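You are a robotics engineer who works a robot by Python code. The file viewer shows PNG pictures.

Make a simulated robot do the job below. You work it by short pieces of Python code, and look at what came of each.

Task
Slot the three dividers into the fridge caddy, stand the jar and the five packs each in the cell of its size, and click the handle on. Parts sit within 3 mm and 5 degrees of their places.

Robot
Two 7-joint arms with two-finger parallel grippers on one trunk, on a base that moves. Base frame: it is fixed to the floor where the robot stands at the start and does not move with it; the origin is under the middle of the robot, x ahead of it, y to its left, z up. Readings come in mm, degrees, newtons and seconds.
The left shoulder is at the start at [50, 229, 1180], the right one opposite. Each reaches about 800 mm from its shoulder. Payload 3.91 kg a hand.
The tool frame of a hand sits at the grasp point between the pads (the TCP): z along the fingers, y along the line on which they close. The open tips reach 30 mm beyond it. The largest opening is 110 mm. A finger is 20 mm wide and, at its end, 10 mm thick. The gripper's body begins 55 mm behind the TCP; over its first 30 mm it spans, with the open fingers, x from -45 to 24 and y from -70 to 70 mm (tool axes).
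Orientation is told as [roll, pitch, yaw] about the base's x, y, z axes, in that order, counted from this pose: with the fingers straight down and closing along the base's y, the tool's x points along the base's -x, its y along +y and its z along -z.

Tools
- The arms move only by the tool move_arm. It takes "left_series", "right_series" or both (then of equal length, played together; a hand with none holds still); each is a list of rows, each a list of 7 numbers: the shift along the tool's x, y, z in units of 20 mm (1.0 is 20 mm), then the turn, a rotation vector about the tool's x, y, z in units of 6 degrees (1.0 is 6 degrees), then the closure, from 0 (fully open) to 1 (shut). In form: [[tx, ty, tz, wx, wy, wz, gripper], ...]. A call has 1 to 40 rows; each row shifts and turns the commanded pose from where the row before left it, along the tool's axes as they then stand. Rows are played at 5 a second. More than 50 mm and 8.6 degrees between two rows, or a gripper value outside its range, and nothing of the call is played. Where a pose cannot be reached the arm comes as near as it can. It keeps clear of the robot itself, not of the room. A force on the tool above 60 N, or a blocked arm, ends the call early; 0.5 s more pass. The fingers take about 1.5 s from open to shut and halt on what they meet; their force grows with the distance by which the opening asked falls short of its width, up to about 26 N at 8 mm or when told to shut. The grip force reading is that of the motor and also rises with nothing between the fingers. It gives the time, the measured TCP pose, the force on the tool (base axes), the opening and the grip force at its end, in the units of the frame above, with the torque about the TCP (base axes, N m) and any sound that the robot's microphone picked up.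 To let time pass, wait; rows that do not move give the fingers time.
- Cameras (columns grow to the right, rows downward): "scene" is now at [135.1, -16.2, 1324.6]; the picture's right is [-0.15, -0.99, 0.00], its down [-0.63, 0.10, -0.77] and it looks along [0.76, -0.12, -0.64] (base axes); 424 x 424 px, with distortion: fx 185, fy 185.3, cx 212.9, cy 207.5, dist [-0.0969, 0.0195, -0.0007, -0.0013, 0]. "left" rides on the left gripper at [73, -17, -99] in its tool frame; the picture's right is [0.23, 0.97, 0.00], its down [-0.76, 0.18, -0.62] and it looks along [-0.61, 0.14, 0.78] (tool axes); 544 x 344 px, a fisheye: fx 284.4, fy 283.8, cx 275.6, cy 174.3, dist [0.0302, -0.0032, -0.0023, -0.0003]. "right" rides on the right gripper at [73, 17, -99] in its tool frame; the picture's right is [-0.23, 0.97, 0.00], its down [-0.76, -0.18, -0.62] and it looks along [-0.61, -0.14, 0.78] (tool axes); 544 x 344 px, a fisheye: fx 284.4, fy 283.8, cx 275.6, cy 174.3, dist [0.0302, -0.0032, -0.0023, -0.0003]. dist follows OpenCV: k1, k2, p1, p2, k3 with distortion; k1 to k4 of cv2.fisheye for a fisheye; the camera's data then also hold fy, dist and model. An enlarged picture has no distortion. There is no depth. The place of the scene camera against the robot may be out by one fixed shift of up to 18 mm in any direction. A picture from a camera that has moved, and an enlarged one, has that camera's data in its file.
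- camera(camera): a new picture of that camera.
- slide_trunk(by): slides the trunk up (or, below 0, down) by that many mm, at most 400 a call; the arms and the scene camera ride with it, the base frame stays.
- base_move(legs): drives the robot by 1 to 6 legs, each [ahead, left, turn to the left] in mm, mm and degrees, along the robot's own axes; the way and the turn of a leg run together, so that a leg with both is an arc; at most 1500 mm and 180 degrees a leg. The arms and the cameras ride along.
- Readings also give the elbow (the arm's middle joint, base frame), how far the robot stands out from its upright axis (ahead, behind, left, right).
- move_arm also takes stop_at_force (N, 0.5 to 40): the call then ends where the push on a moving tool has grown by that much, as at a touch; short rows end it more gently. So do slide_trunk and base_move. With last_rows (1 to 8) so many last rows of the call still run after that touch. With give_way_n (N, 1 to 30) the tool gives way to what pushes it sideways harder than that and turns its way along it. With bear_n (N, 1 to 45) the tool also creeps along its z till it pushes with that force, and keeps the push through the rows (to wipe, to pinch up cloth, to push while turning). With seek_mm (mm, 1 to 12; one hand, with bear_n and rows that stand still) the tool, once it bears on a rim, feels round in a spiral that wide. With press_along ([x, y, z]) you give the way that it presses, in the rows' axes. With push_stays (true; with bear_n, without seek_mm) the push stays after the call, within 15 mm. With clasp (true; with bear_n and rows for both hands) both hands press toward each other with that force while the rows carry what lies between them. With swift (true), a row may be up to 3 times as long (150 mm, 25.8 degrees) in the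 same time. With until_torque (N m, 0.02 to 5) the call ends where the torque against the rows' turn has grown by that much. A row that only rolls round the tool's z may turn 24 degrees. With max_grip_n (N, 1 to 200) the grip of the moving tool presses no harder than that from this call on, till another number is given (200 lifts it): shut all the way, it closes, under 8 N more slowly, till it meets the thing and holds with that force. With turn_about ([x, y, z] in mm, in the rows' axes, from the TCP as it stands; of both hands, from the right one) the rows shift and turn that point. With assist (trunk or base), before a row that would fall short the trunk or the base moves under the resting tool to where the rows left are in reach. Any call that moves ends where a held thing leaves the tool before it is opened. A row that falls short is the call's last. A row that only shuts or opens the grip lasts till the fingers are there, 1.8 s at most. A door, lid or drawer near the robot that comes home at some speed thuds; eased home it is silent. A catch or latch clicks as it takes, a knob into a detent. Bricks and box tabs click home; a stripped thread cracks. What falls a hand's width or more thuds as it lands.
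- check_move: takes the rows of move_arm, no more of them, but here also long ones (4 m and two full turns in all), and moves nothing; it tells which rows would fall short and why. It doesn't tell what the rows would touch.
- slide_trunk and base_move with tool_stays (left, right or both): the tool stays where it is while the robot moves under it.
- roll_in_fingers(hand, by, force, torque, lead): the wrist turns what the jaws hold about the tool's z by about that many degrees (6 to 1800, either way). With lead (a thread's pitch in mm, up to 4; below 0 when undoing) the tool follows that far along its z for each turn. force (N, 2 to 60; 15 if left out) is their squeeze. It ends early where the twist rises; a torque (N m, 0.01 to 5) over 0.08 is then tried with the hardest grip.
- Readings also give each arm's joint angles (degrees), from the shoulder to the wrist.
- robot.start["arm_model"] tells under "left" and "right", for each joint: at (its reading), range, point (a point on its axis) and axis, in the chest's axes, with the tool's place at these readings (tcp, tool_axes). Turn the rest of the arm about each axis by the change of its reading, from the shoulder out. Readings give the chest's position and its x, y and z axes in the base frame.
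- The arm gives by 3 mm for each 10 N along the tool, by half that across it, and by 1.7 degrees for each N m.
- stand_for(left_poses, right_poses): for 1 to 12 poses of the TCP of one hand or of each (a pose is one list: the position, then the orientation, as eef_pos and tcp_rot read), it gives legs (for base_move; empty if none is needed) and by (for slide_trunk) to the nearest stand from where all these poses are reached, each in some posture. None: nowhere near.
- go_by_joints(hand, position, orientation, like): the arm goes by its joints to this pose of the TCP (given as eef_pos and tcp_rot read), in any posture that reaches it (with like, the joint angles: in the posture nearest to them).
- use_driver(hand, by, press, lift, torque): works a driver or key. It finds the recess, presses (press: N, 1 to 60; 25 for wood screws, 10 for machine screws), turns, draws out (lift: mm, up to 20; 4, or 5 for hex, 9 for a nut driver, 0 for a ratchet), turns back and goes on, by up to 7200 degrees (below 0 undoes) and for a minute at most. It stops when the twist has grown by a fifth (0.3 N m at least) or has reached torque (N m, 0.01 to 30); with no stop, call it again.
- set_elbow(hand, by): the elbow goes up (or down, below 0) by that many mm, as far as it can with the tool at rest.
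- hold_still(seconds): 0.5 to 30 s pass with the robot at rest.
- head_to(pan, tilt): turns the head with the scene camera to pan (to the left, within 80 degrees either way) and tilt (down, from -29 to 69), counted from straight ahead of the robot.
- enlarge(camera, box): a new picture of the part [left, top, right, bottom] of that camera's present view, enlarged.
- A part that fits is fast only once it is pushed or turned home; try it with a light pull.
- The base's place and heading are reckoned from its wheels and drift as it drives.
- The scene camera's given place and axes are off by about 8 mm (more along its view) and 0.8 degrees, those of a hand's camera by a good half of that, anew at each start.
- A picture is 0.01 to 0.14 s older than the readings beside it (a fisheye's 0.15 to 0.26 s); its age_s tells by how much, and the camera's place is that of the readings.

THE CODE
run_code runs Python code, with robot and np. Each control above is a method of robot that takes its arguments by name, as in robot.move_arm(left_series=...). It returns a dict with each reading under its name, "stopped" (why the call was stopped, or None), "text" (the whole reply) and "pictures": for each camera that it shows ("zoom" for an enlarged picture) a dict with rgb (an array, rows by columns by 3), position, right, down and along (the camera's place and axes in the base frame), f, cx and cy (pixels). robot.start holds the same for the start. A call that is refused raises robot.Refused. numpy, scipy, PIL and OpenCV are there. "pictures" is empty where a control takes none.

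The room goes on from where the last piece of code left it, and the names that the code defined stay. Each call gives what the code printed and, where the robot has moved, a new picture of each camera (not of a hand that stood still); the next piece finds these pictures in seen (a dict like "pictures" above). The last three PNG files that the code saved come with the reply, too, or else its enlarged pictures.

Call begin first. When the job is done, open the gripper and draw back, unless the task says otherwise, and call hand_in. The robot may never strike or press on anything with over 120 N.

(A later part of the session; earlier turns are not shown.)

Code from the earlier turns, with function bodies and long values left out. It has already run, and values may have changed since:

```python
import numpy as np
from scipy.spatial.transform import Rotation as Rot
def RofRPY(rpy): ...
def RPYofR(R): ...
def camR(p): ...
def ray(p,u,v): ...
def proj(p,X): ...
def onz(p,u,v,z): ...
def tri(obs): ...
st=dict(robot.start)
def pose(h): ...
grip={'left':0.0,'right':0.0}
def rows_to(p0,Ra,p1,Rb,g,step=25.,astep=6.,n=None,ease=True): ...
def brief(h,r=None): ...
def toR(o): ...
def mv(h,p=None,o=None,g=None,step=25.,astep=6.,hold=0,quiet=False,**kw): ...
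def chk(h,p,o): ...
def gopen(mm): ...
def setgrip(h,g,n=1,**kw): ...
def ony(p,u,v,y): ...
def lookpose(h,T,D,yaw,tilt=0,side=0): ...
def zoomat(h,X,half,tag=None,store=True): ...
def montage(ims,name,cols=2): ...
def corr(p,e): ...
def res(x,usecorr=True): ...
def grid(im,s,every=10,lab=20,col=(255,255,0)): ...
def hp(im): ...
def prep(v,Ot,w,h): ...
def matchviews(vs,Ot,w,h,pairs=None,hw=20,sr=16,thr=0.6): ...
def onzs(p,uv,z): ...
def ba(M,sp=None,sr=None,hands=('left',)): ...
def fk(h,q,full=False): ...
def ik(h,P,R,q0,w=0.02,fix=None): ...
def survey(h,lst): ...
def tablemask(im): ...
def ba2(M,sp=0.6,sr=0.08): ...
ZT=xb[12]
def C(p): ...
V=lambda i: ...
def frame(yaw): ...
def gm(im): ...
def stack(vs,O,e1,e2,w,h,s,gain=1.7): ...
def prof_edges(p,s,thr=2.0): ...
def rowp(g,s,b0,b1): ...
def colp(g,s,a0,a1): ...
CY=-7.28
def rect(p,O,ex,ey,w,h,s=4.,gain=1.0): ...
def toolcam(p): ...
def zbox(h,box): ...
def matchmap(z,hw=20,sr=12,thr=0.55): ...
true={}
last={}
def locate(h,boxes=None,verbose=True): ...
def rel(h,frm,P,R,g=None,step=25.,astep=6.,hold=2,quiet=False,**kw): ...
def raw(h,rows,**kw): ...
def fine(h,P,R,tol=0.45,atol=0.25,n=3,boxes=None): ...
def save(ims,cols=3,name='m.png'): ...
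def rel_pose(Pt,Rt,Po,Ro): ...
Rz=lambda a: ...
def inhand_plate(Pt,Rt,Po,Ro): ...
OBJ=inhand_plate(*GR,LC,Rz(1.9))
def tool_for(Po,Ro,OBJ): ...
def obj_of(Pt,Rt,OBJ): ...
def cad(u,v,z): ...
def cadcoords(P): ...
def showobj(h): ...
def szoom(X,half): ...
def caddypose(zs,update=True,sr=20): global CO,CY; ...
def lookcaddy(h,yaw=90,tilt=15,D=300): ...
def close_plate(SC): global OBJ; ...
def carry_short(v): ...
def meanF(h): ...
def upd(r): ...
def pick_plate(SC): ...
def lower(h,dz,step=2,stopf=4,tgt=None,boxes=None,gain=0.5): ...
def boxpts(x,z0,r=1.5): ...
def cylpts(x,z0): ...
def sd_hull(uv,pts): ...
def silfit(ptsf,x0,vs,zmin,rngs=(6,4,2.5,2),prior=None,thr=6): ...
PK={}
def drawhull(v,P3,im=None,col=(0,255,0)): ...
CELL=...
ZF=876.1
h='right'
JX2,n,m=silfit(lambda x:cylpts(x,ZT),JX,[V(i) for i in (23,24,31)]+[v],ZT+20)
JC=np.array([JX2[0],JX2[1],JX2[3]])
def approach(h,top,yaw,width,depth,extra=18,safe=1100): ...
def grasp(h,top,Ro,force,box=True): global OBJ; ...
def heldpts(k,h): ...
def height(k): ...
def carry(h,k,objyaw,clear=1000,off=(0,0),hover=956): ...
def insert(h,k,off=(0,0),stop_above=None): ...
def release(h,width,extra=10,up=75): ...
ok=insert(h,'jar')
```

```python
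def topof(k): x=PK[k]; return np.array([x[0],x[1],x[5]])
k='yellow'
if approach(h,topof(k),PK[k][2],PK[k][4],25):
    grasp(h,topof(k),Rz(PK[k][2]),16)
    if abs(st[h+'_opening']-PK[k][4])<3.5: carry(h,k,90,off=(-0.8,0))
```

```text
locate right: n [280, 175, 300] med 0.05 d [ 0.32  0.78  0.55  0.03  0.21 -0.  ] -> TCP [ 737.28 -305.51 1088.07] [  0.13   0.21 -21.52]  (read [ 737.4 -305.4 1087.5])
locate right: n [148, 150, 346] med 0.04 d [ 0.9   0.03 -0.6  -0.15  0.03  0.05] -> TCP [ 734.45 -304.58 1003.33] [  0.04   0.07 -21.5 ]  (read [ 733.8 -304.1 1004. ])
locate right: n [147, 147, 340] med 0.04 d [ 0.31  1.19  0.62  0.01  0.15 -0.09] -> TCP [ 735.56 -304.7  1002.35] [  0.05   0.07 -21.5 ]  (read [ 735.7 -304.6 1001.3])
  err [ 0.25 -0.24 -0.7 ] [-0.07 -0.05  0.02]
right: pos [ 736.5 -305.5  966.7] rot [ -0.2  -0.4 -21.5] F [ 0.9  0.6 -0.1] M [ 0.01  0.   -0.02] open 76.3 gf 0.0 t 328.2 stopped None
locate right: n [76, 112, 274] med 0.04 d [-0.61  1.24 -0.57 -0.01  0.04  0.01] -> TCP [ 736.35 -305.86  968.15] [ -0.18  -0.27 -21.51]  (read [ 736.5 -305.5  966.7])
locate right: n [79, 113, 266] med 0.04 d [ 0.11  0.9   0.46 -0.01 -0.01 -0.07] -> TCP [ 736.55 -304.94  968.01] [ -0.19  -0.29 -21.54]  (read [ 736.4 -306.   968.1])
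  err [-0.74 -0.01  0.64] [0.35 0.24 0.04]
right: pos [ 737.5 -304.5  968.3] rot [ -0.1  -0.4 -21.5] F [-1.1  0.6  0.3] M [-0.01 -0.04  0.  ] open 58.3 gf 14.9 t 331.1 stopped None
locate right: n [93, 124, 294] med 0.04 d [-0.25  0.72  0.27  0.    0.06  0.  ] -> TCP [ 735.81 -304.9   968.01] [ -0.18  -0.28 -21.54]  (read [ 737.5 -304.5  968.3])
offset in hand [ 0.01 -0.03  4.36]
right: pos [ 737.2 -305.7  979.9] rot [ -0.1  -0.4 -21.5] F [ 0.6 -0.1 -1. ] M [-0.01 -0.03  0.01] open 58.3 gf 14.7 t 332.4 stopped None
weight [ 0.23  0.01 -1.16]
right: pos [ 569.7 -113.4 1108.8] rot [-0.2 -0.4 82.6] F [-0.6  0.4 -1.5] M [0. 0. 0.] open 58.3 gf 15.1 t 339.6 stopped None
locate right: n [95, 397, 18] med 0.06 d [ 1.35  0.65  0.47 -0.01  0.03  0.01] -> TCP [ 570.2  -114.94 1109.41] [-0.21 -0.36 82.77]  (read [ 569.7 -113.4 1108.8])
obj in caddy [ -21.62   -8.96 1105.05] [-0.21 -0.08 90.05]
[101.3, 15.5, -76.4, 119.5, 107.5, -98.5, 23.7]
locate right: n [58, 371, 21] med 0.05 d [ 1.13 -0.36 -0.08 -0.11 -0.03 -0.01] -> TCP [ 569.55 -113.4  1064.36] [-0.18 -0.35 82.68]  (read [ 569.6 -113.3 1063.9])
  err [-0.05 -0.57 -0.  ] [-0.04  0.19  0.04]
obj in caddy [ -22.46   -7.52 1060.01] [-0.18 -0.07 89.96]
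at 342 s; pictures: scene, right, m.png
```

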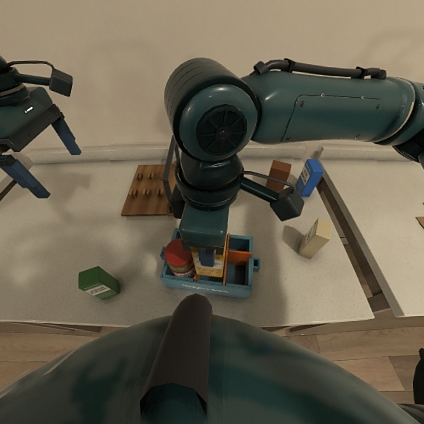

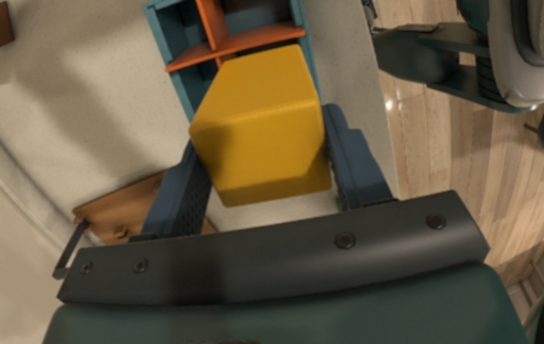

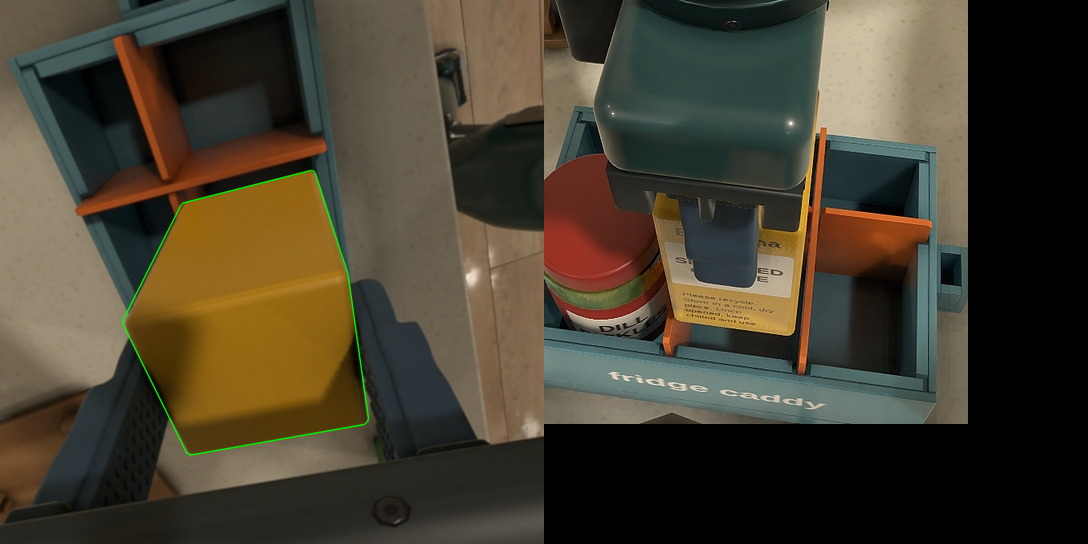

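```python
ok=insert(h,k,off=(-0.8,0)); print(ok)
if ok: release(h,PK[k][4])
locate(h); caddypose(last[h][:1],update=False); save([last[h][0],szoom(cad(0,0,950),60)],2)
```

```text
right: pos [ 569.3 -112.4 1032.9] rot [ 0.3 -0.3 82.7] F [ 0.4 -0.7 -1.6] M [-0.04 -0.02 -0.02] open 58.3 gf 15.0 t 344.9 stopped None
obj in caddy [ -22.58   -6.75 1028.62] [ 0.31  0.   89.96]
   meanF [ 0.27 -0.11 -0.96]
right: pos [ 568.8 -112.9  990.9] rot [ 0.3 -0.3 82.7] F [-0.1  0.8 -0.8] M [-0.01 -0.01 -0.02] open 58.3 gf 15.0 t 347.5 stopped None
obj in caddy [-22.66  -7.74 987.39] [ 0.28 -0.02 89.92]
   meanF [-0.12 -0.09 -1.42]
right: pos [ 569.5 -114.4  983.2] rot [ 0.2 -0.3 82.7] F [0.  0.4 0.4] M [-0.01  0.    0.  ] open 58.3 gf 15.6 t 350.1 stopped stopped in row 10 (right hand): the force on the tool changed by as much as was asked; the commanded pose now lies on the row's line, as far along as the tool got
obj in caddy [-22.49  -8.33 979.84] [ 0.24 -0.01 89.94]
   meanF [0.  0.4 0.4]
bottom z 875.8339667162052
True
right: pos [ 569.5 -114.3  983.2] rot [ 0.2 -0.3 82.7] F [ 0.1 -0.4  0. ] M [ 0.03 -0.02  0.  ] open 68.2 gf 0.1 t 351.2 stopped None
right: pos [ 567.4 -111.1 1090.6] rot [ 0.2 -0.3 82.7] F [-1.  -0.1  0.3] M [ 0.02 -0.03 -0.02] open 68.2 gf 0.1 t 354.6 stopped None
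locate right: n [60, 382, 13] med 0.06 d [-0.37  0.33 -0.78 -0.08 -0.04 -0.17] -> TCP [ 569.38 -112.72 1089.16] [ 0.17 -0.37 82.64]  (read [ 567.4 -111.1 1090.6])
caddy shift (u,v,yaw) [0.12 0.2  0.02] n 3 res 0.05
at 355 s; pictures: scene, right, m.png
```

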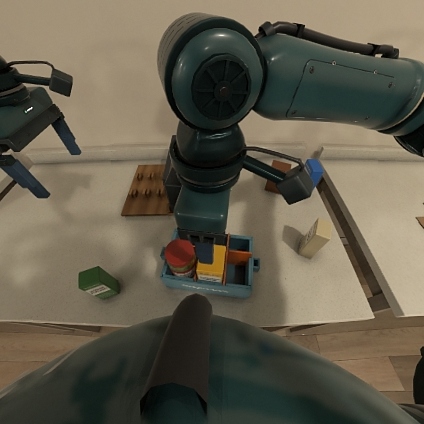

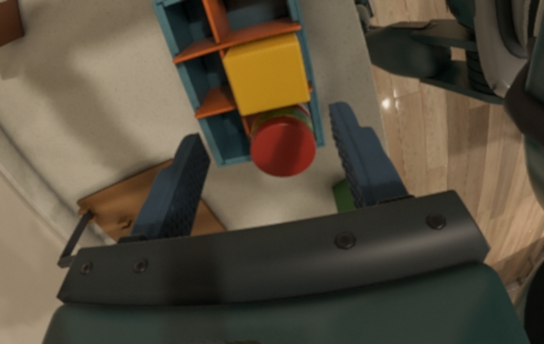

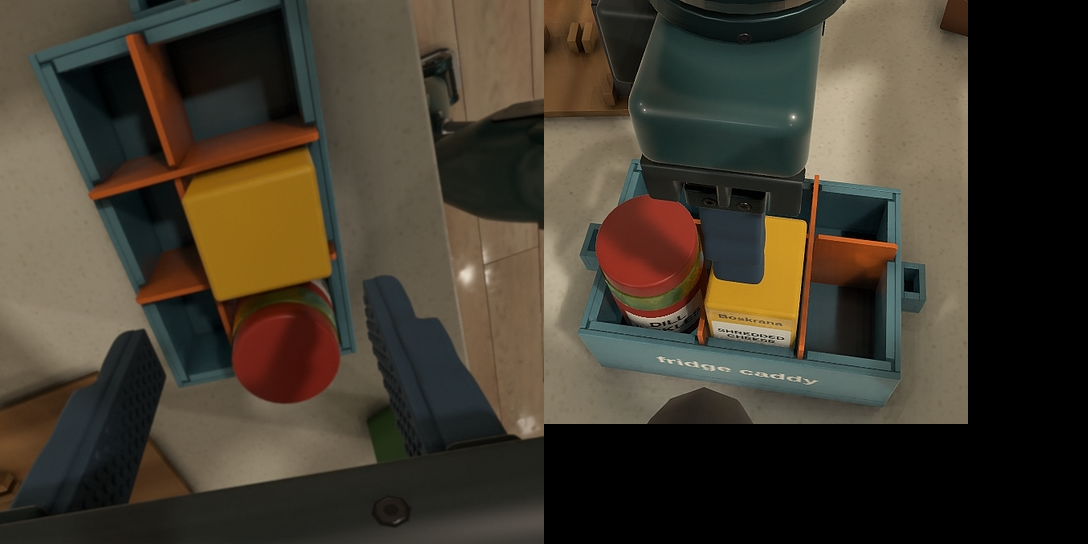

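```python
k='brown'
if approach(h,topof(k),PK[k][2],PK[k][4],22):
    grasp(h,topof(k),Rz(PK[k][2]),16)
    if abs(st[h+'_opening']-PK[k][4])<3.5: carry(h,k,90)
```

```text
locate right: n [204, 197, 89] med 0.05 d [-1.04  0.54 -0.48 -0.   -0.26  0.41] -> TCP [ 874.85 -328.52 1089.32] [  0.16  -0.04 -22.2 ]  (read [ 874.2 -328.2 1089.2])
locate right: n [141, 197, 102] med 0.05 d [ 0.18  0.27  0.13 -0.01 -0.04 -0.06] -> TCP [ 871.45 -325.98  996.71] [  0.07   0.16 -22.49]  (read [ 870.1 -326.3  996.6])
locate right: n [129, 197, 97] med 0.04 d [-0.15 -0.42  0.91 -0.09  0.03  0.02] -> TCP [ 872.73 -324.82  996.63] [  0.06   0.15 -22.5 ]  (read [ 873.8 -324.9  997. ])
  err [ 0.06 -0.1   0.22] [-0.11 -0.11  0.37]
right: pos [ 873.2 -323.9  966. ] rot [ -0.1  -0.1 -22.2] F [-0.4  0.5  0.1] M [ 0.03 -0.02  0.  ] open 76.0 gf 0.0 t 364.9 stopped None
locate right: n [102, 190, 89] med 0.04 d [-0.42  0.21  0.39 -0.08  0.02  0.03] -> TCP [ 872.27 -323.99  965.25] [ -0.22  -0.05 -22.14]  (read [ 873.2 -323.9  966. ])
locate right: n [101, 188, 90] med 0.04 d [-0.79  0.47  0.05 -0.01  0.11 -0.11] -> TCP [ 873.27 -325.4   967.37] [ -0.15  -0.05 -22.23]  (read [ 873.3 -324.3  968.2])
  err [-0.48  0.48 -0.53] [ 0.27  0.1  -0.27]
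right: pos [ 873.4 -324.4  968.2] rot [  0.   -0.1 -22.2] F [-0.5 -0.5 -0.4] M [-0.03  0.    0.  ] open 58.8 gf 15.5 t 367.8 stopped None
locate right: n [104, 188, 93] med 0.04 d [-0.79  0.7   0.08 -0.02  0.11 -0.1 ] -> TCP [ 873.3  -325.22  967.5 ] [ -0.14  -0.05 -22.2 ]  (read [ 873.4 -324.4  968.2])
offset in hand [0.6  0.1  8.66]
right: pos [ 873.9 -324.6  978.3] rot [  0.   -0.1 -22.2] F [ 0.7  0.9 -3. ] M [ 0.   -0.04  0.02] open 58.8 gf 15.5 t 369.3 stopped None
weight [ 0.07 -0.23 -1.94]
right: pos [ 562.8 -167.3 1108.4] rot [ 0.  -0.3 82.7] F [-0.7 -0.8 -2.2] M [ 0.01 -0.01  0.03] open 58.8 gf 15.6 t 376.4 stopped None
locate right: n [144, 391, 10] med 0.05 d [-0.28 -0.91  0.22 -0.09 -0.09  0.09] -> TCP [ 563.93 -167.63 1108.77] [-0.09 -0.31 82.79]  (read [ 562.8 -167.3 1108.4])
obj in caddy [ -21.16  -62.6  1100.11] [-0.09 -0.26 90.08]
[103.3, 26.5, -75.9, 127.0, 111.6, -98.0, 20.8]
locate right: n [113, 359, 8] med 0.06 d [ 1.56  0.33  0.24 -0.05 -0.12 -0.07] -> TCP [ 562.83 -167.19 1062.68] [-0.06  0.15 82.62]  (read [ 562.3 -166.1 1063. ])
locate right: n [116, 360, 10] med 0.05 d [ 1.4  -0.11  0.91 -0.06  0.01  0.06] -> TCP [ 563.98 -167.25 1064.12] [-0.06  0.17 82.61]  (read [ 564.2 -168.6 1064.3])
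locate right: n [112, 355, 10] med 0.06 d [ 1.5  -1.28  1.15 -0.05 -0.01  0.03] -> TCP [ 564.03 -168.33 1064.37] [-0.08  0.17 82.6 ]  (read [ 564.1 -168.5 1064.3])
  err [-0.62  0.4  -0.51] [0.23 0.05 0.11]
obj in caddy [ -20.97  -63.35 1055.71] [-0.08  0.22 89.89]
at 380 s; pictures: scene, right, m.png
```

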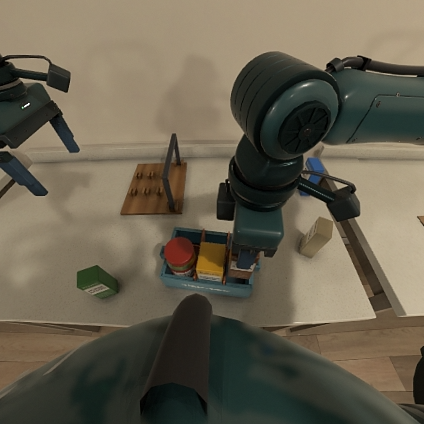

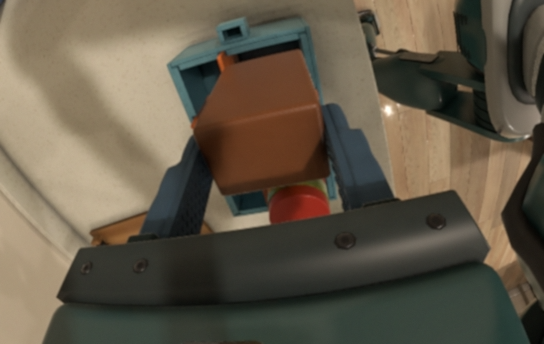

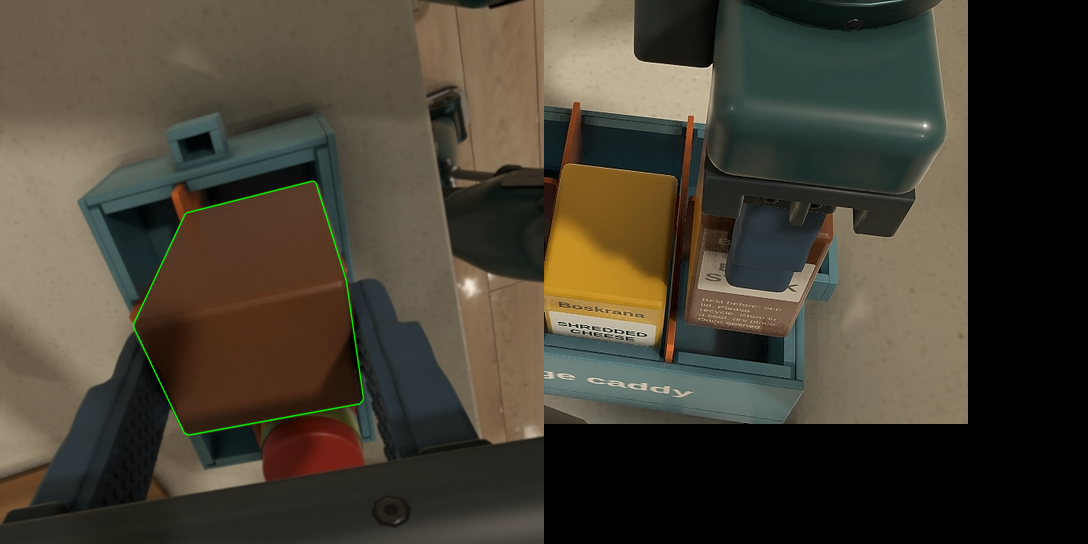

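```python
ok=insert(h,k); print(ok)
if ok: release(h,PK[k][4])
locate(h); caddypose(last[h][:1],update=False); save([last[h][0],szoom(cad(0,0,950),60)],2)
chk(h,topof('blue')+[0,0,5],[0,0,89.7])
```

```text
right: pos [ 561.9 -168.3 1030.9] rot [ 0.   0.1 82.7] F [ 0.3 -0.3 -2.7] M [-0.03  0.02  0.03] open 58.8 gf 15.1 t 383.2 stopped None
obj in caddy [ -21.79  -64.32 1022.83] [-0.04  0.21 89.91]
   meanF [ 0.24 -0.27 -2.54]
right: pos [ 564.2 -167.6  991.9] rot [ 0.   0.1 82.7] F [ 1.3 -0.2 -2.5] M [ 0.01 -0.03  0.02] open 58.8 gf 15.3 t 385.8 stopped None
obj in caddy [-21.07 -62.88 982.85] [-0.07  0.24 89.9 ]
   meanF [ 0.   -0.02 -2.67]
right: pos [ 562.8 -167.1  982.8] rot [ 0.   0.1 82.7] F [-0.4  0.1 -2.3] M [0.01 0.04 0.  ] open 58.8 gf 15.3 t 388.4 stopped stopped in row 10 (right hand): the force on the tool changed by as much as was asked; the commanded pose now lies on the row's line, as far along as the tool got
obj in caddy [-21.   -62.9  974.97] [-0.07  0.19 89.91]
   meanF [-0.4  0.1 -2.3]
bottom z 875.7731262473462
True
right: pos [ 562.9 -167.1  982.8] rot [ 0.   0.1 82.7] F [ 0.7 -0.1 -1.2] M [0.   0.   0.01] open 67.7 gf 0.0 t 389.5 stopped None
right: pos [ 563.9 -168.8 1088.6] rot [ 0.   0.1 82.7] F [0.5 0.2 0.1] M [0.03 0.02 0.02] open 67.7 gf 0.0 t 392.8 stopped None
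locate right: n [129, 373, 7] med 0.05 d [-0.57  0.7  -0.33  0.08 -0.09 -0.01] -> TCP [ 564.03 -168.67 1087.69] [-0.12  0.11 82.61]  (read [ 563.9 -168.8 1088.6])
caddy shift (u,v,yaw) [0.02 0.14 0.01] n 4 res 0.06
every row is in reach
at 393 s; pictures: scene, right, m.png
```

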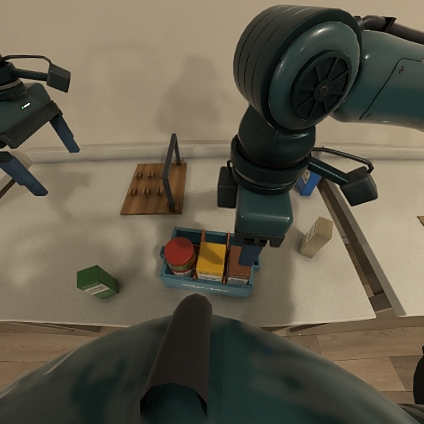

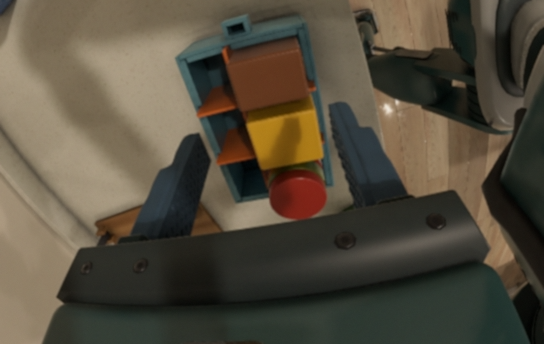

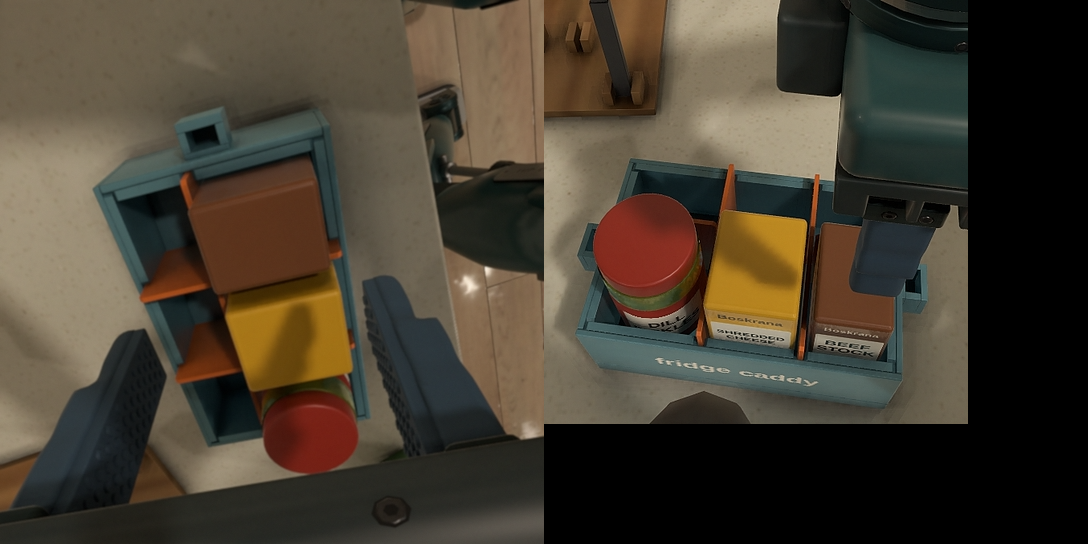

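```python
k='blue'
if approach(h,topof(k),PK[k][2]+90,PK[k][3],28):
    grasp(h,topof(k),Rz(PK[k][2]),16)
    if abs(st[h+'_opening']-PK[k][3])<3.5: carry(h,k,-90)
```

```text
locate right: n [261, 20, 434] med 0.05 d [-1.01 -1.06 -0.49 -0.02  0.04  0.02] -> TCP [ 859.79 -422.13 1088.92] [-0.13 -0.2  89.62]  (read [ 860.2 -422.  1089.7])
locate right: n [200, 15, 400] med 0.05 d [-0.37  0.08 -0.91 -0.08  0.   -0.07] -> TCP [ 862.06 -425.13 1012.75] [ 0.09  0.26 89.82]  (read [ 862.6 -425.1 1011.9])
locate right: n [199, 14, 396] med 0.06 d [-0.2   0.38 -1.46 -0.08 -0.02 -0.08] -> TCP [ 862.23 -424.69 1012.23] [ 0.09  0.24 89.82]  (read [ 862.5 -425.  1011.9])
  err [-0.46  0.82  0.12] [ 0.24 -0.09 -0.12]
right: pos [ 862.7 -424.   976.6] rot [ 0.1  0.4 89.8] F [-0.1 -0.1 -0.2] M [ 0.   -0.02 -0.01] open 75.6 gf 0.0 t 402.8 stopped None
locate right: n [116, 15, 329] med 0.05 d [-1.06 -0.61 -0.46 -0.01 -0.02 -0.04] -> TCP [ 862.11 -424.62  976.71] [ 0.07  0.26 89.81]  (read [ 862.7 -424.   976.6])
locate right: n [118, 17, 329] med 0.04 d [ 0.63 -0.63  1.04 -0.01 -0.05 -0.07] -> TCP [ 861.12 -423.33  976.72] [ 0.06  0.25 89.81]  (read [ 861.1 -423.5  976.7])
  err [ 0.65 -0.54 -0.37] [0.02 0.03 0.01]
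right: pos [ 861.4 -423.3  976.8] rot [ 0.1  0.3 89.8] F [ 0.7 -0.4  0.9] M [ 0.06 -0.02  0.  ] open 58.8 gf 15.9 t 405.7 stopped None
locate right: n [121, 17, 341] med 0.05 d [ 0.39 -0.69 -0.85 -0.02 -0.05 -0.05] -> TCP [ 862.02 -423.64  976.55] [ 0.08  0.23 89.82]  (read [ 861.4 -423.3  976.8])
offset in hand [0.23 0.25 2.2 ]
right: pos [ 863.3 -422.7  989.2] rot [ 0.1  0.3 89.8] F [-0.1  0.1 -2.1] M [-0.01  0.    0.04] open 58.8 gf 15.9 t 407.0 stopped None
weight [-0.1  -0.18 -2.16]
right: pos [ 634.3  -58.4 1118. ] rot [-0.2  0.2 -7. ] F [-0.4 -0.5 -3.1] M [-0.03  0.01 -0.03] open 58.8 gf 15.4 t 414.7 stopped None
locate right: n [74, 315, 455] med 0.06 d [ 1.55  1.13  0.7  -0.15  0.01 -0.13] -> TCP [ 634.81  -58.38 1117.61] [-0.13  0.2  -7.24]  (read [ 634.3  -58.4 1118. ])
obj in caddy [  35.05   55.3  1115.41] [  0.03  -0.13 -89.95]
[109.8, 7.0, -86.8, 98.6, 110.5, -92.5, 99.6]
locate right: n [69, 240, 443] med 0.05 d [-0.18  0.05 -0.65 -0.14  0.02 -0.01] -> TCP [ 633.24  -59.74 1071.  ] [-0.14  0.25 -7.56]  (read [ 633.   -59.4 1070.4])
locate right: n [70, 242, 445] med 0.05 d [ 0.18 -0.41 -0.39 -0.08  0.02 -0.01] -> TCP [ 632.66  -58.69 1073.48] [-0.1   0.21 -7.6 ]  (read [ 632.2  -57.9 1073.7])
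  err [ 0.46  0.11 -0.58] [0.09 0.   0.31]
obj in caddy [  32.96   54.73 1071.29] [  0.01  -0.09 -90.31]
at 418 s; pictures: scene, right, m.png
```

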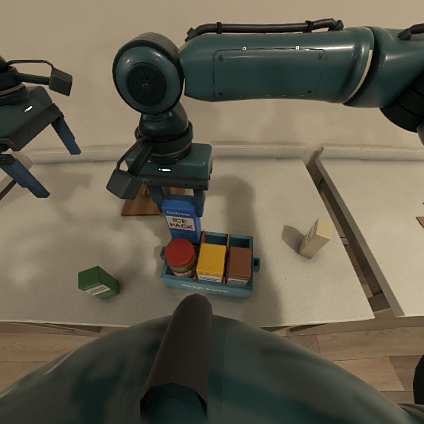

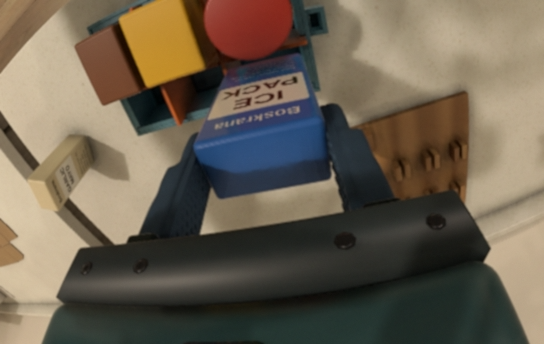

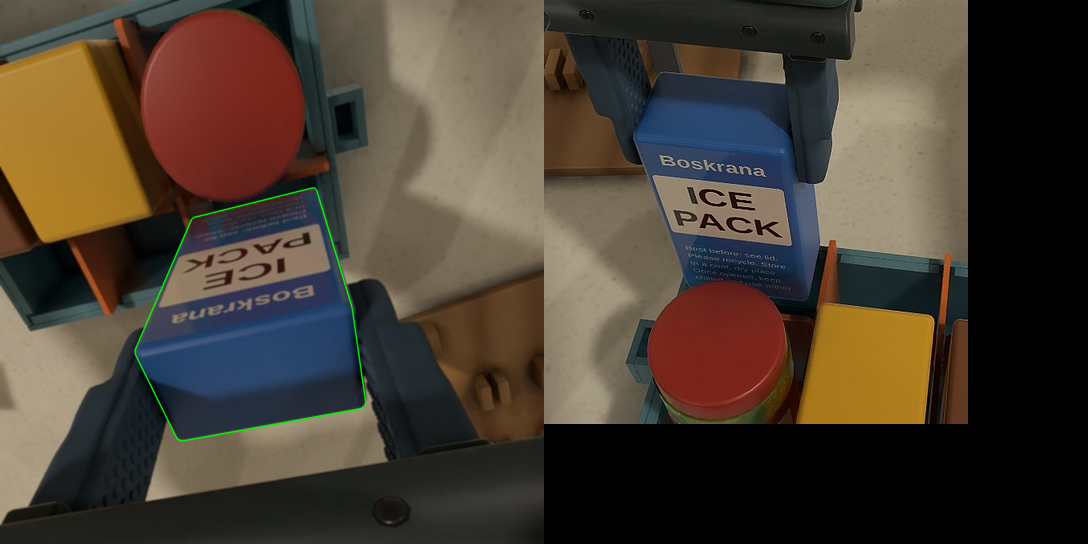

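```python
ok=insert(h,k); print(ok)
if ok:
    release(h,PK[k][3])
    locate(h); caddypose(last[h][:1],update=False); save([last[h][0],szoom(cad(0,0,950),60)],2)
    mv(h,[660,-420,1130],[0,0,-27],step=30,astep=8,hold=1)
    print(st['left_joint angles'])
    for yaw in (23.1,203.1):
        print(yaw); chk('left',topof('green')+[0,0,8],[0,0,yaw]); chk('left',topof('green')+[0,0,150],[0,0,yaw])
```

```text
right: pos [ 631.5  -57.7 1041.7] rot [-0.1  0.2 -7.6] F [ 0.5  0.4 -2.3] M [-0.02  0.    0.02] open 58.8 gf 15.2 t 420.8 stopped None
obj in caddy [  32.46   55.13 1039.76] [ -0.01  -0.11 -90.3 ]
   meanF [-0.24 -0.06 -2.16]
right: pos [633.2 -57.4 998.4] rot [-0.1  0.2 -7.6] F [-0.3  0.  -1.6] M [-0.02  0.01 -0.01] open 58.8 gf 15.7 t 423.4 stopped None
obj in caddy [ 33.09  55.38 996.72] [  0.03  -0.11 -90.29]
   meanF [ 0.13 -0.12 -2.33]
right: pos [631.8 -57.5 992.3] rot [-0.1  0.2 -7.7] F [-0.5 -0.4 -0.6] M [ 0.02 -0.01 -0.01] open 58.8 gf 15.3 t 425.6 stopped stopped in row 9 (right hand): the force on the tool changed by as much as was asked; the commanded pose now lies on the row's line, as far along as the tool got
obj in caddy [ 32.55  55.3  990.53] [  0.01  -0.08 -90.3 ]
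   meanF [-0.5 -0.4 -0.6]
bottom z 875.8191814900977
True
right: pos [631.8 -57.5 992.2] rot [-0.1  0.2 -7.7] F [ 0.5 -0.4  0.6] M [-0.03 -0.02 -0.03] open 67.7 gf 0.0 t 426.8 stopped None
right: pos [ 632.6  -58.6 1095.6] rot [-0.1  0.2 -7.7] F [ 0.4 -0.4  0.4] M [0.01 0.   0.03] open 67.7 gf 0.0 t 430.0 stopped None
locate right: n [173, 293, 452] med 0.06 d [ 1.19  1.43 -0.62  0.07  0.03  0.01] -> TCP [ 632.46  -58.83 1096.61] [-0.01  0.22 -7.62]  (read [ 632.6  -58.6 1095.6])
caddy: too few [[ 56.5  90. ]
 [ 56.5 -90. ]] [[0.24 0.13]
 [0.25 0.21]]
right: pos [ 662.2 -418.7 1127.5] rot [  0.2   0.4 -26.6] F [ 0.6  1.  -0.2] M [-0.01 -0.04 -0.03] open 67.7 gf 0.0 t 433.2 stopped None
[122.5, 62.9, -103.4, 113.0, -70.5, 99.0, -39.7]
23.1
left hand would fall short: row 8, 9 (row 8: joint 4 at its end (1 is at the shoulder); short by 23.0 mm and 7.0 degrees; the last pose is in reach with the trunk moved by 100.0 mm; with assist the robot looks for a place from which the rows are in reach)
every row is in reach
203.1
left hand would fall short: row 13, 14, 15 (row 13: joint 4 at its end (1 is at the shoulder); short by 16.0 mm and 8.0 degrees; the last pose is in reach with the trunk moved by 100.0 mm; with assist the robot looks for a place from which the rows are in reach)
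every row is in reach
at 433 s; pictures: scene, right, m.png
```

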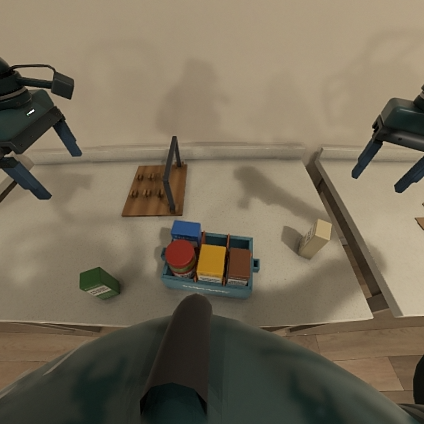

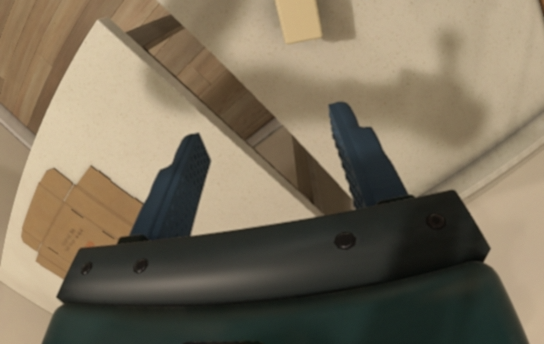

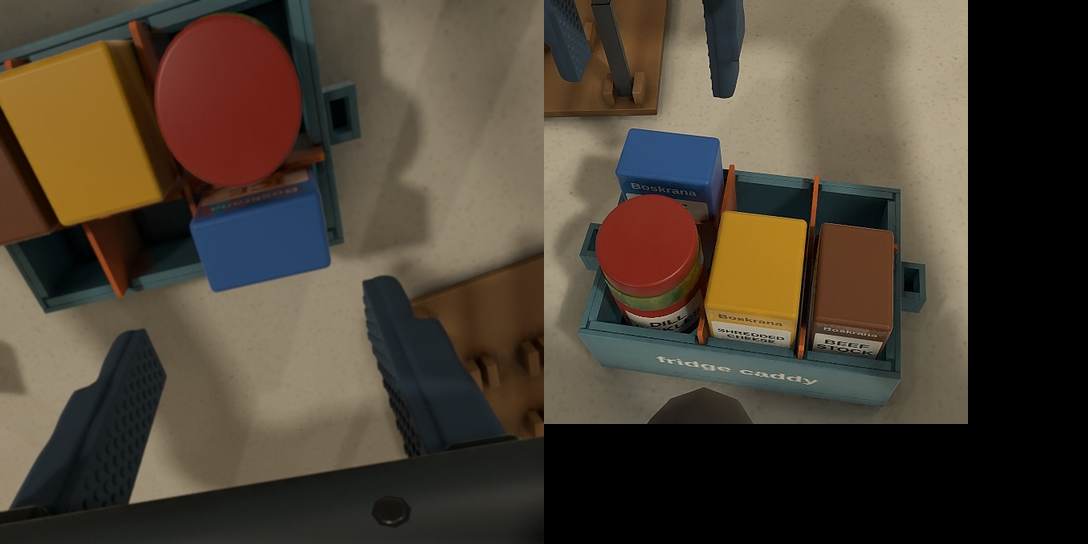

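```python
h='left'; k='green'
for tilt in (12,16,20):
    R=RofRPY([0,tilt,PK[k][2]]); print(tilt,end=' '); chk(h,topof(k)+[0,0,8],R)
    for dz in (8,60,150):
        q,e=ik(h,topof(k)+[0,0,dz],R,st['left_joint angles']); print('   ',dz,q,round(e,1))
    R=RofRPY([0,tilt,CY]); 
    for z in (983,1110):
        q,e=ik(h,cad(*CELL[k],z),R,st['left_joint angles']); print('   place',z,q,round(e,1))
```

```text
12 every row is in reach
    8 [ 104.99   74.38 -115.4   142.71  -84.14   80.2   -91.  ] 0.0
    60 [ 111.34   75.34 -108.29  143.14  -72.89   87.3   -90.66] 0.0
    150 [120.73  73.23 -96.2  138.47 -54.49  98.55 -88.53] 0.0
   place 983 [ 93.94   3.46 -97.38  96.29 -74.82  83.66 -96.37] 0.0
   place 1110 [105.44   3.67 -86.58  92.85 -62.42  94.92 -96.28] 0.0
16 every row is in reach
    8 [ 103.99   74.11 -114.83  140.12  -80.1    80.54  -93.94] 0.0
    60 [ 110.19   75.1  -108.2   140.67  -69.72   87.67  -93.02] 0.0
    150 [119.37  73.14 -96.64 136.39 -52.3   98.94 -90.04] 0.0
   place 983 [ 92.39   3.16 -96.5   93.41 -72.08  85.75 -98.8 ] 0.0
   place 1110 [103.89   3.13 -86.06  90.21 -60.16  96.87 -97.59] 0.0
20 every row is in reach
    8 [ 102.82   73.69 -114.27  137.51  -76.23   81.06  -96.73] 0.0
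    60 [ 108.93   74.74 -108.11  138.21  -66.64   88.17  -95.27] 0.0
    150 [117.96  72.99 -97.07 134.36 -50.11  99.38 -91.45] 0.0
   place 983 [  90.84    2.75  -95.69   90.45  -69.49   87.97 -101.01] 0.0
   place 1110 [102.34   2.53 -85.56  87.55 -57.99  98.89 -98.72] 0.0
at 433 s; pictures: scene
```

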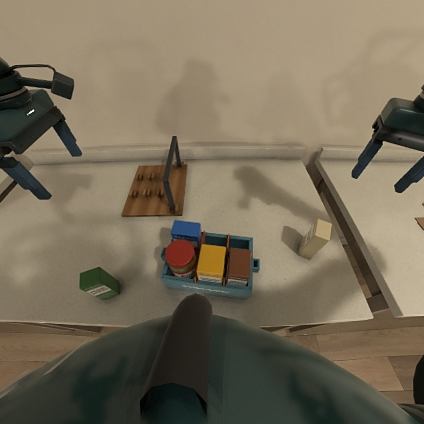

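```python
def approach_t(h,top,R,G,width,rise,extra=18):
    grip[h]=gopen(width+extra)
    mv(h,[G[0],G[1],top[2]+130],R,step=25,astep=7,quiet=True,hold=3); locate(h)
    rel(h,true[h],G+[0,0,rise],R,step=12,stop_at_force=4,quiet=True); fine(h,G+[0,0,rise],R,tol=1.2,atol=0.6,n=1)
    r=rel(h,true[h],G,true[h][1],step=5,stop_at_force=3)
    if r['stopped']: return False
    fine(h,G,true[h][1],tol=0.9,atol=1,n=1); return True
R=RofRPY([0,18,PK[k][2]]); G=topof(k)-[0,0,10.5]-20*R[:,2]; print(G)
if approach_t(h,topof(k),R,G,PK[k][4],32):
    print(st['left_joint angles'])
    grasp(h,topof(k),Rz(PK[k][2]),16)
save([last[h][0],szoom(topof(k),40)],2)
```

```text
[537.45 133.17 967.49]
locate left: n [300, 45, 90] med 0.04 d [-0.88 -0.35 -0.62 -0.11 -0.01 -0.01] -> TCP [ 536.66  132.92 1088.86] [ 0.05 18.14 23.02]  (read [ 535.7  133.6 1088.5])
locate left: n [180, 38, 107] med 0.04 d [ 0.85  0.02  1.32 -0.08  0.04  0.04] -> TCP [ 538.64  133.95 1000.58] [-0.08 17.81 23.09]  (read [538.  135.  999.5])
locate left: n [179, 37, 108] med 0.04 d [ 0.35  0.33  0.08  0.06  0.01 -0.05] -> TCP [538.01 133.25 998.87] [-0.07 17.76 23.12]  (read [537.5 133.  998.4])
  err [-0.56 -0.07  0.62] [-0.03  0.25 -0.03]
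left: pos [537.8 132.9 967.5] rot [ 0.  17.8 23.1] F [ 0.2 -0.2 -0.1] M [-0.03  0.01 -0.02] open 60.5 gf 0.1 t 442.8 stopped None
locate left: n [126, 41, 98] med 0.03 d [-0.24 -0.4  -0.12  0.02  0.09  0.04] -> TCP [537.9  132.22 966.83] [-0.03 17.82 23.1 ]  (read [537.8 132.9 967.5])
locate left: n [135, 41, 101] med 0.04 d [-0.83  0.23 -0.18 -0.03  0.03  0.  ] -> TCP [537.82 133.33 967.9 ] [-0.07 17.77 23.1 ]  (read [537.  132.9 967.8])
  err [-0.37 -0.16 -0.42] [ 0.   -0.01  0.02]
[97.7, 74.8, -106.7, 137.8, -77.7, 83.7, -95.8]
left: pos [536.9 133.  967.9] rot [-0.1 17.7 23.2] F [-0.4  0.1  0. ] M [-0.02  0.    0.04] open 43.1 gf 15.0 t 445.7 stopped None
locate left: n [152, 53, 114] med 0.04 d [-0.83  0.26 -0.15 -0.04  0.03  0.01] -> TCP [537.83 133.44 967.92] [-0.08 17.77 23.09]  (read [536.9 133.  967.9])
offset in hand [ 3.58 -0.09 10.56]
at 446 s; pictures: scene, left, m.png
```

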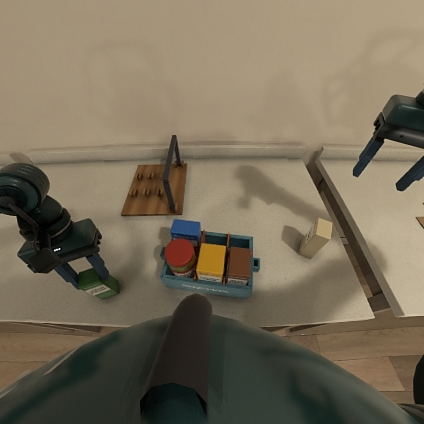

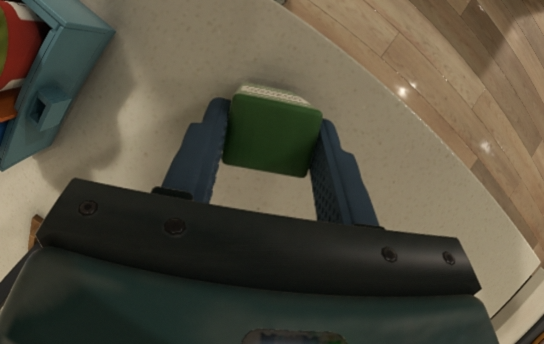

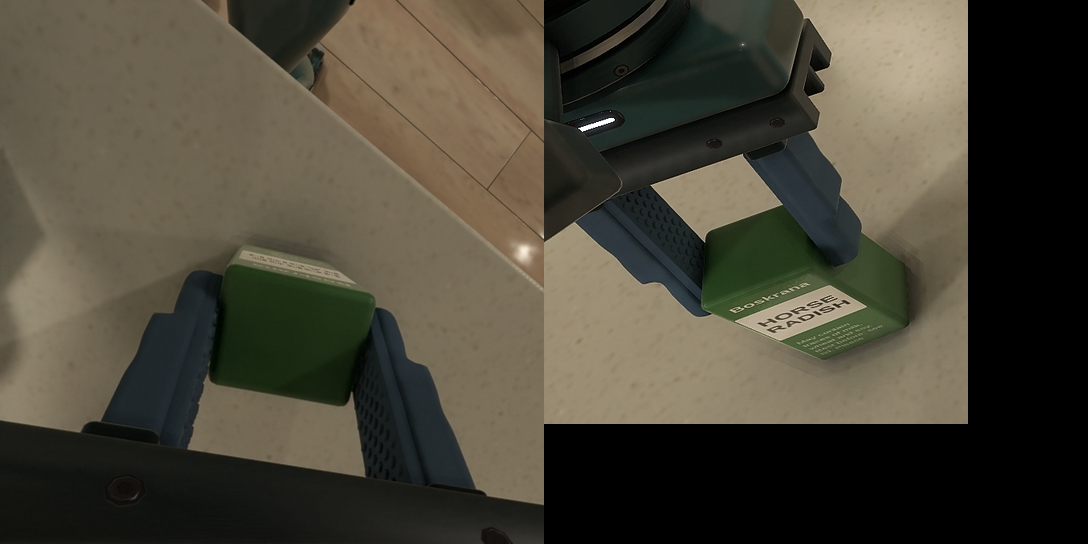

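```python
carry(h,k,0,clear=1010)
```

```text
left: pos [538.5 133.8 978.1] rot [ 0.  17.7 23.2] F [-0.2  0.4 -1.7] M [-0.01 -0.01 -0.01] open 43.1 gf 15.5 t 447.0 stopped None
weight [-0.11 -0.05 -1.15]
left: pos [ 624.2 -176.6 1117.1] rot [-0.2 18.  -7.4] F [ 1.2  0.4 -2.1] M [-0.01  0.01  0.02] open 43.1 gf 14.8 t 453.8 stopped None
locate left: n [207, 421, 322] med 0.05 d [-0.57  0.7   1.22 -0.14 -0.05 -0.08] -> TCP [ 624.82 -176.2  1116.68] [-0.12 17.93 -7.34]  (read [ 624.2 -176.6 1117.1])
obj in caddy [  33.66  -62.84 1107.74] [-0.11  0.16 -0.01]
[110.6, 2.6, -92.1, 86.3, -51.9, 94.3, -103.1]
locate left: n [174, 314, 347] med 0.05 d [-0.6   0.14 -1.25  0.    0.08 -0.01] -> TCP [ 625.95 -174.57 1064.52] [-0.03 17.96 -7.3 ]  (read [ 626.4 -175.  1063.2])
locate left: n [178, 314, 330] med 0.04 d [-0.27  0.87  0.77 -0.03  0.04 -0.01] -> TCP [ 623.95 -176.56 1065.41] [-0.1  17.97 -7.29]  (read [ 623.2 -175.9 1065.2])
locate left: n [173, 311, 337] med 0.05 d [-0.63 -0.83  0.21  0.    0.01 -0.01] -> TCP [ 625.17 -176.53 1064.66] [-0.1  17.97 -7.25]  (read [ 625.5 -177.5 1064.9])
  err [-0.65  0.19 -0.38] [ 0.07 -0.21 -0.07]
obj in caddy [  34.04  -63.13 1055.72] [-0.1   0.19  0.07]
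at 458 s; pictures: scene, left, m.png
```

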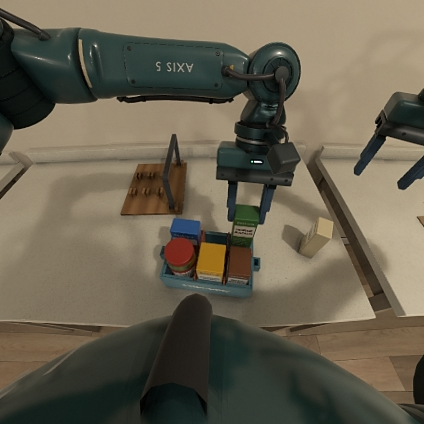

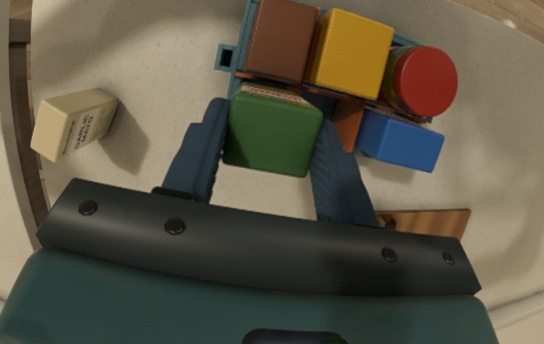

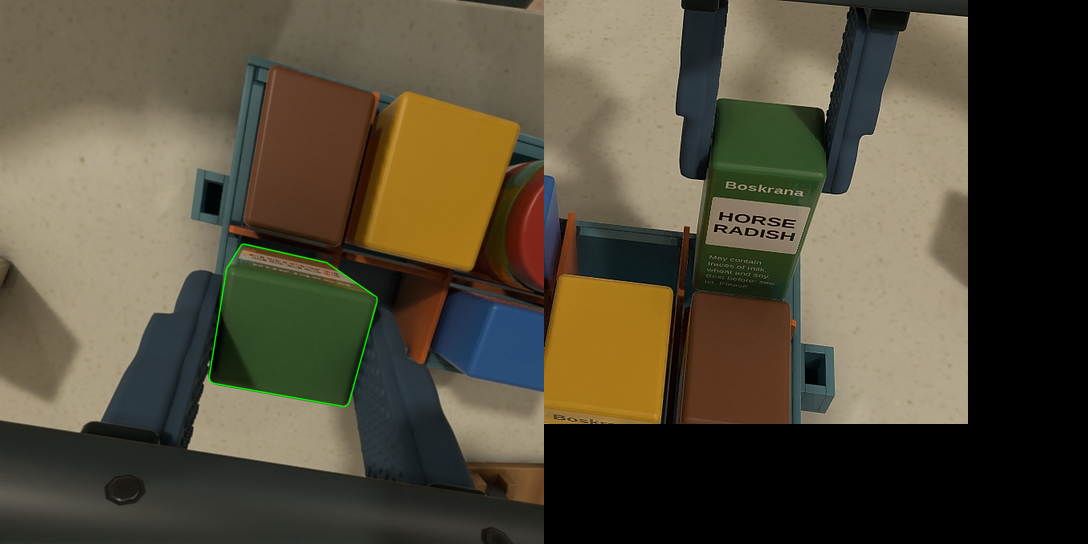

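```python
ok=insert(h,k); print(ok)
if ok:
    release(h,PK[k][4])
    grip[h]=0.; z=lookcaddy(h,90,22,320); ex,ey=frame(CY)
    im=rect(C(z),cad(0,0,979.5),-ey,-ex,230,136,5,1.3); g=im.astype(float)[...,0]
    print('yellow u edges (negated)',prof_edges(colp(g,5,-5,20),5,5))
    save([z,grid(im,5)],2)
```

```text
left: pos [ 625.  -175.8 1033. ] rot [-0.2 18.  -7.3] F [-0.3  0.8 -0.8] M [-0.01 -0.02  0.  ] open 43.1 gf 15.5 t 461.0 stopped None
obj in caddy [  34.67  -63.   1023.5 ] [-0.09  0.19  0.04]
   meanF [ 0.03 -0.06 -1.61]
left: pos [ 623.  -176.5  991.6] rot [-0.2 18.  -7.3] F [-0.3 -0.2 -0.6] M [ 0.01 -0.03  0.  ] open 43.1 gf 15.5 t 463.6 stopped None
obj in caddy [ 32.39 -63.24 982.87] [-0.11  0.2   0.04]
   meanF [ 0.04  0.1  -1.49]
left: pos [ 624.1 -177.7  983.3] rot [-0.2 18.  -7.3] F [ 0.   0.4 -0.2] M [0.02 0.   0.  ] open 43.1 gf 14.9 t 466.2 stopped stopped in row 10 (left hand): the force on the tool changed by as much as was asked; the commanded pose now lies on the row's line, as far along as the tool got
obj in caddy [ 33.19 -63.35 974.86] [-0.11  0.2   0.03]
   meanF [ 0.   0.4 -0.2]
bottom z 875.5470005140453
True
left: pos [ 624.2 -177.7  983.4] rot [-0.2 18.  -7.3] F [1.3 0.2 0.1] M [0.01 0.02 0.01] open 51.8 gf 0.1 t 467.3 stopped None
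left: pos [ 622.7 -175.2 1088.1] rot [-0.2 18.  -7.3] F [ 0.4 -0.3  0.2] M [ 0.02 -0.02 -0.01] open 51.8 gf 0.1 t 470.6 stopped None
locate left: n [223, 121, 352] med 0.05 d [-0.59 -0.06  0.16 -0.01  0.04  0.14] -> TCP [ 607.69  -99.38 1119.35] [-0.02 21.81 82.76]  (read [ 608.3  -98.6 1118.9])
caddy: too few [[ 56.5 -90. ]] [[-0.14  0.01]]
yellow u edges (negated) -54.36- -53.52+ -49.66- -17.63+ -8.26+ -6.71+ -5.23+ 52.21-
at 475 s; pictures: scene, left
```

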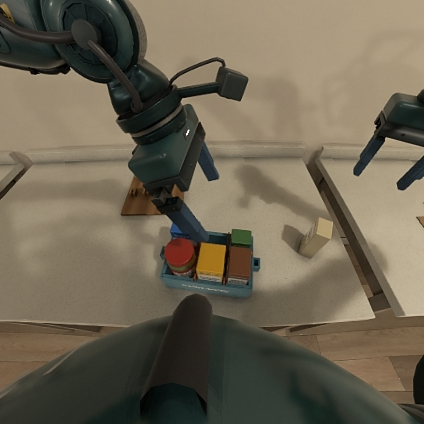

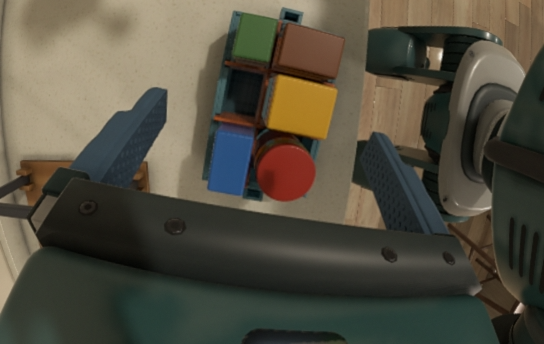

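```python
mv('left',[720,170,1130],[0,0,30],step=30,astep=8,hold=1)
h='right'; k='cream'
if approach(h,topof(k),PK[k][2],PK[k][4],11):
    grasp(h,topof(k),Rz(PK[k][2]),18)
save([last[h][0],szoom(topof(k),30)],2)
```

```text
left: pos [ 720.9  170.3 1130.1] rot [ 0.  -0.1 30.1] F [-0.4  0.  -0.4] M [0.02 0.02 0.01] open 110.1 gf 0.1 t 477.2 stopped None
locate right: n [344, 191, 458] med 0.05 d [-0.98  1.59  0.27 -0.12 -0.04 -0.05] -> TCP [ 642.81 -370.39 1100.48] [ -0.07   0.02 -27.4 ]  (read [ 643.6 -371.4 1100.4])
locate right: n [205, 178, 353] med 0.04 d [ 0.53  1.7   0.32 -0.09  0.04 -0.03] -> TCP [ 642.09 -368.27 1007.56] [ -0.     0.14 -27.4 ]  (read [ 642.6 -369.1 1007.6])
locate right: n [208, 179, 357] med 0.05 d [ 0.08  1.04  0.33 -0.04 -0.03  0.05] -> TCP [ 641.93 -369.38 1007.13] [  0.01   0.09 -27.41]  (read [ 641.8 -369.6 1007.2])
  err [ 0.27 -0.23 -0.3 ] [-0.05 -0.07  0.04]
right: pos [ 642.3 -370.4  988.3] rot [  0.    0.  -27.4] F [ 0.  -0.5  0.5] M [ 0.07  0.   -0.04] open 52.7 gf 0.2 t 484.8 stopped None
locate right: n [163, 169, 320] med 0.04 d [-0.17 -0.23  0.87  0.04  0.1  -0.07] -> TCP [ 641.85 -370.06  987.8 ] [ -0.04   0.15 -27.39]  (read [ 642.3 -370.4  988.3])
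  err [0.35 0.44 0.02] [ 0.02 -0.08 -0.01]
right: pos [ 642.4 -370.4  988.4] rot [  0.    0.  -27.4] F [-0.3 -0.1  0.1] M [-0.01 -0.01 -0.01] open 34.7 gf 17.3 t 487.0 stopped None
locate right: n [169, 172, 321] med 0.05 d [-0.18 -0.26  0.88  0.05  0.07 -0.06] -> TCP [ 642.   -370.    987.96] [ -0.03   0.11 -27.39]  (read [ 642.4 -370.4  988.4])
offset in hand [-0.04  0.44 19.14]
at 487 s; pictures: scene, right, left, m.png
```

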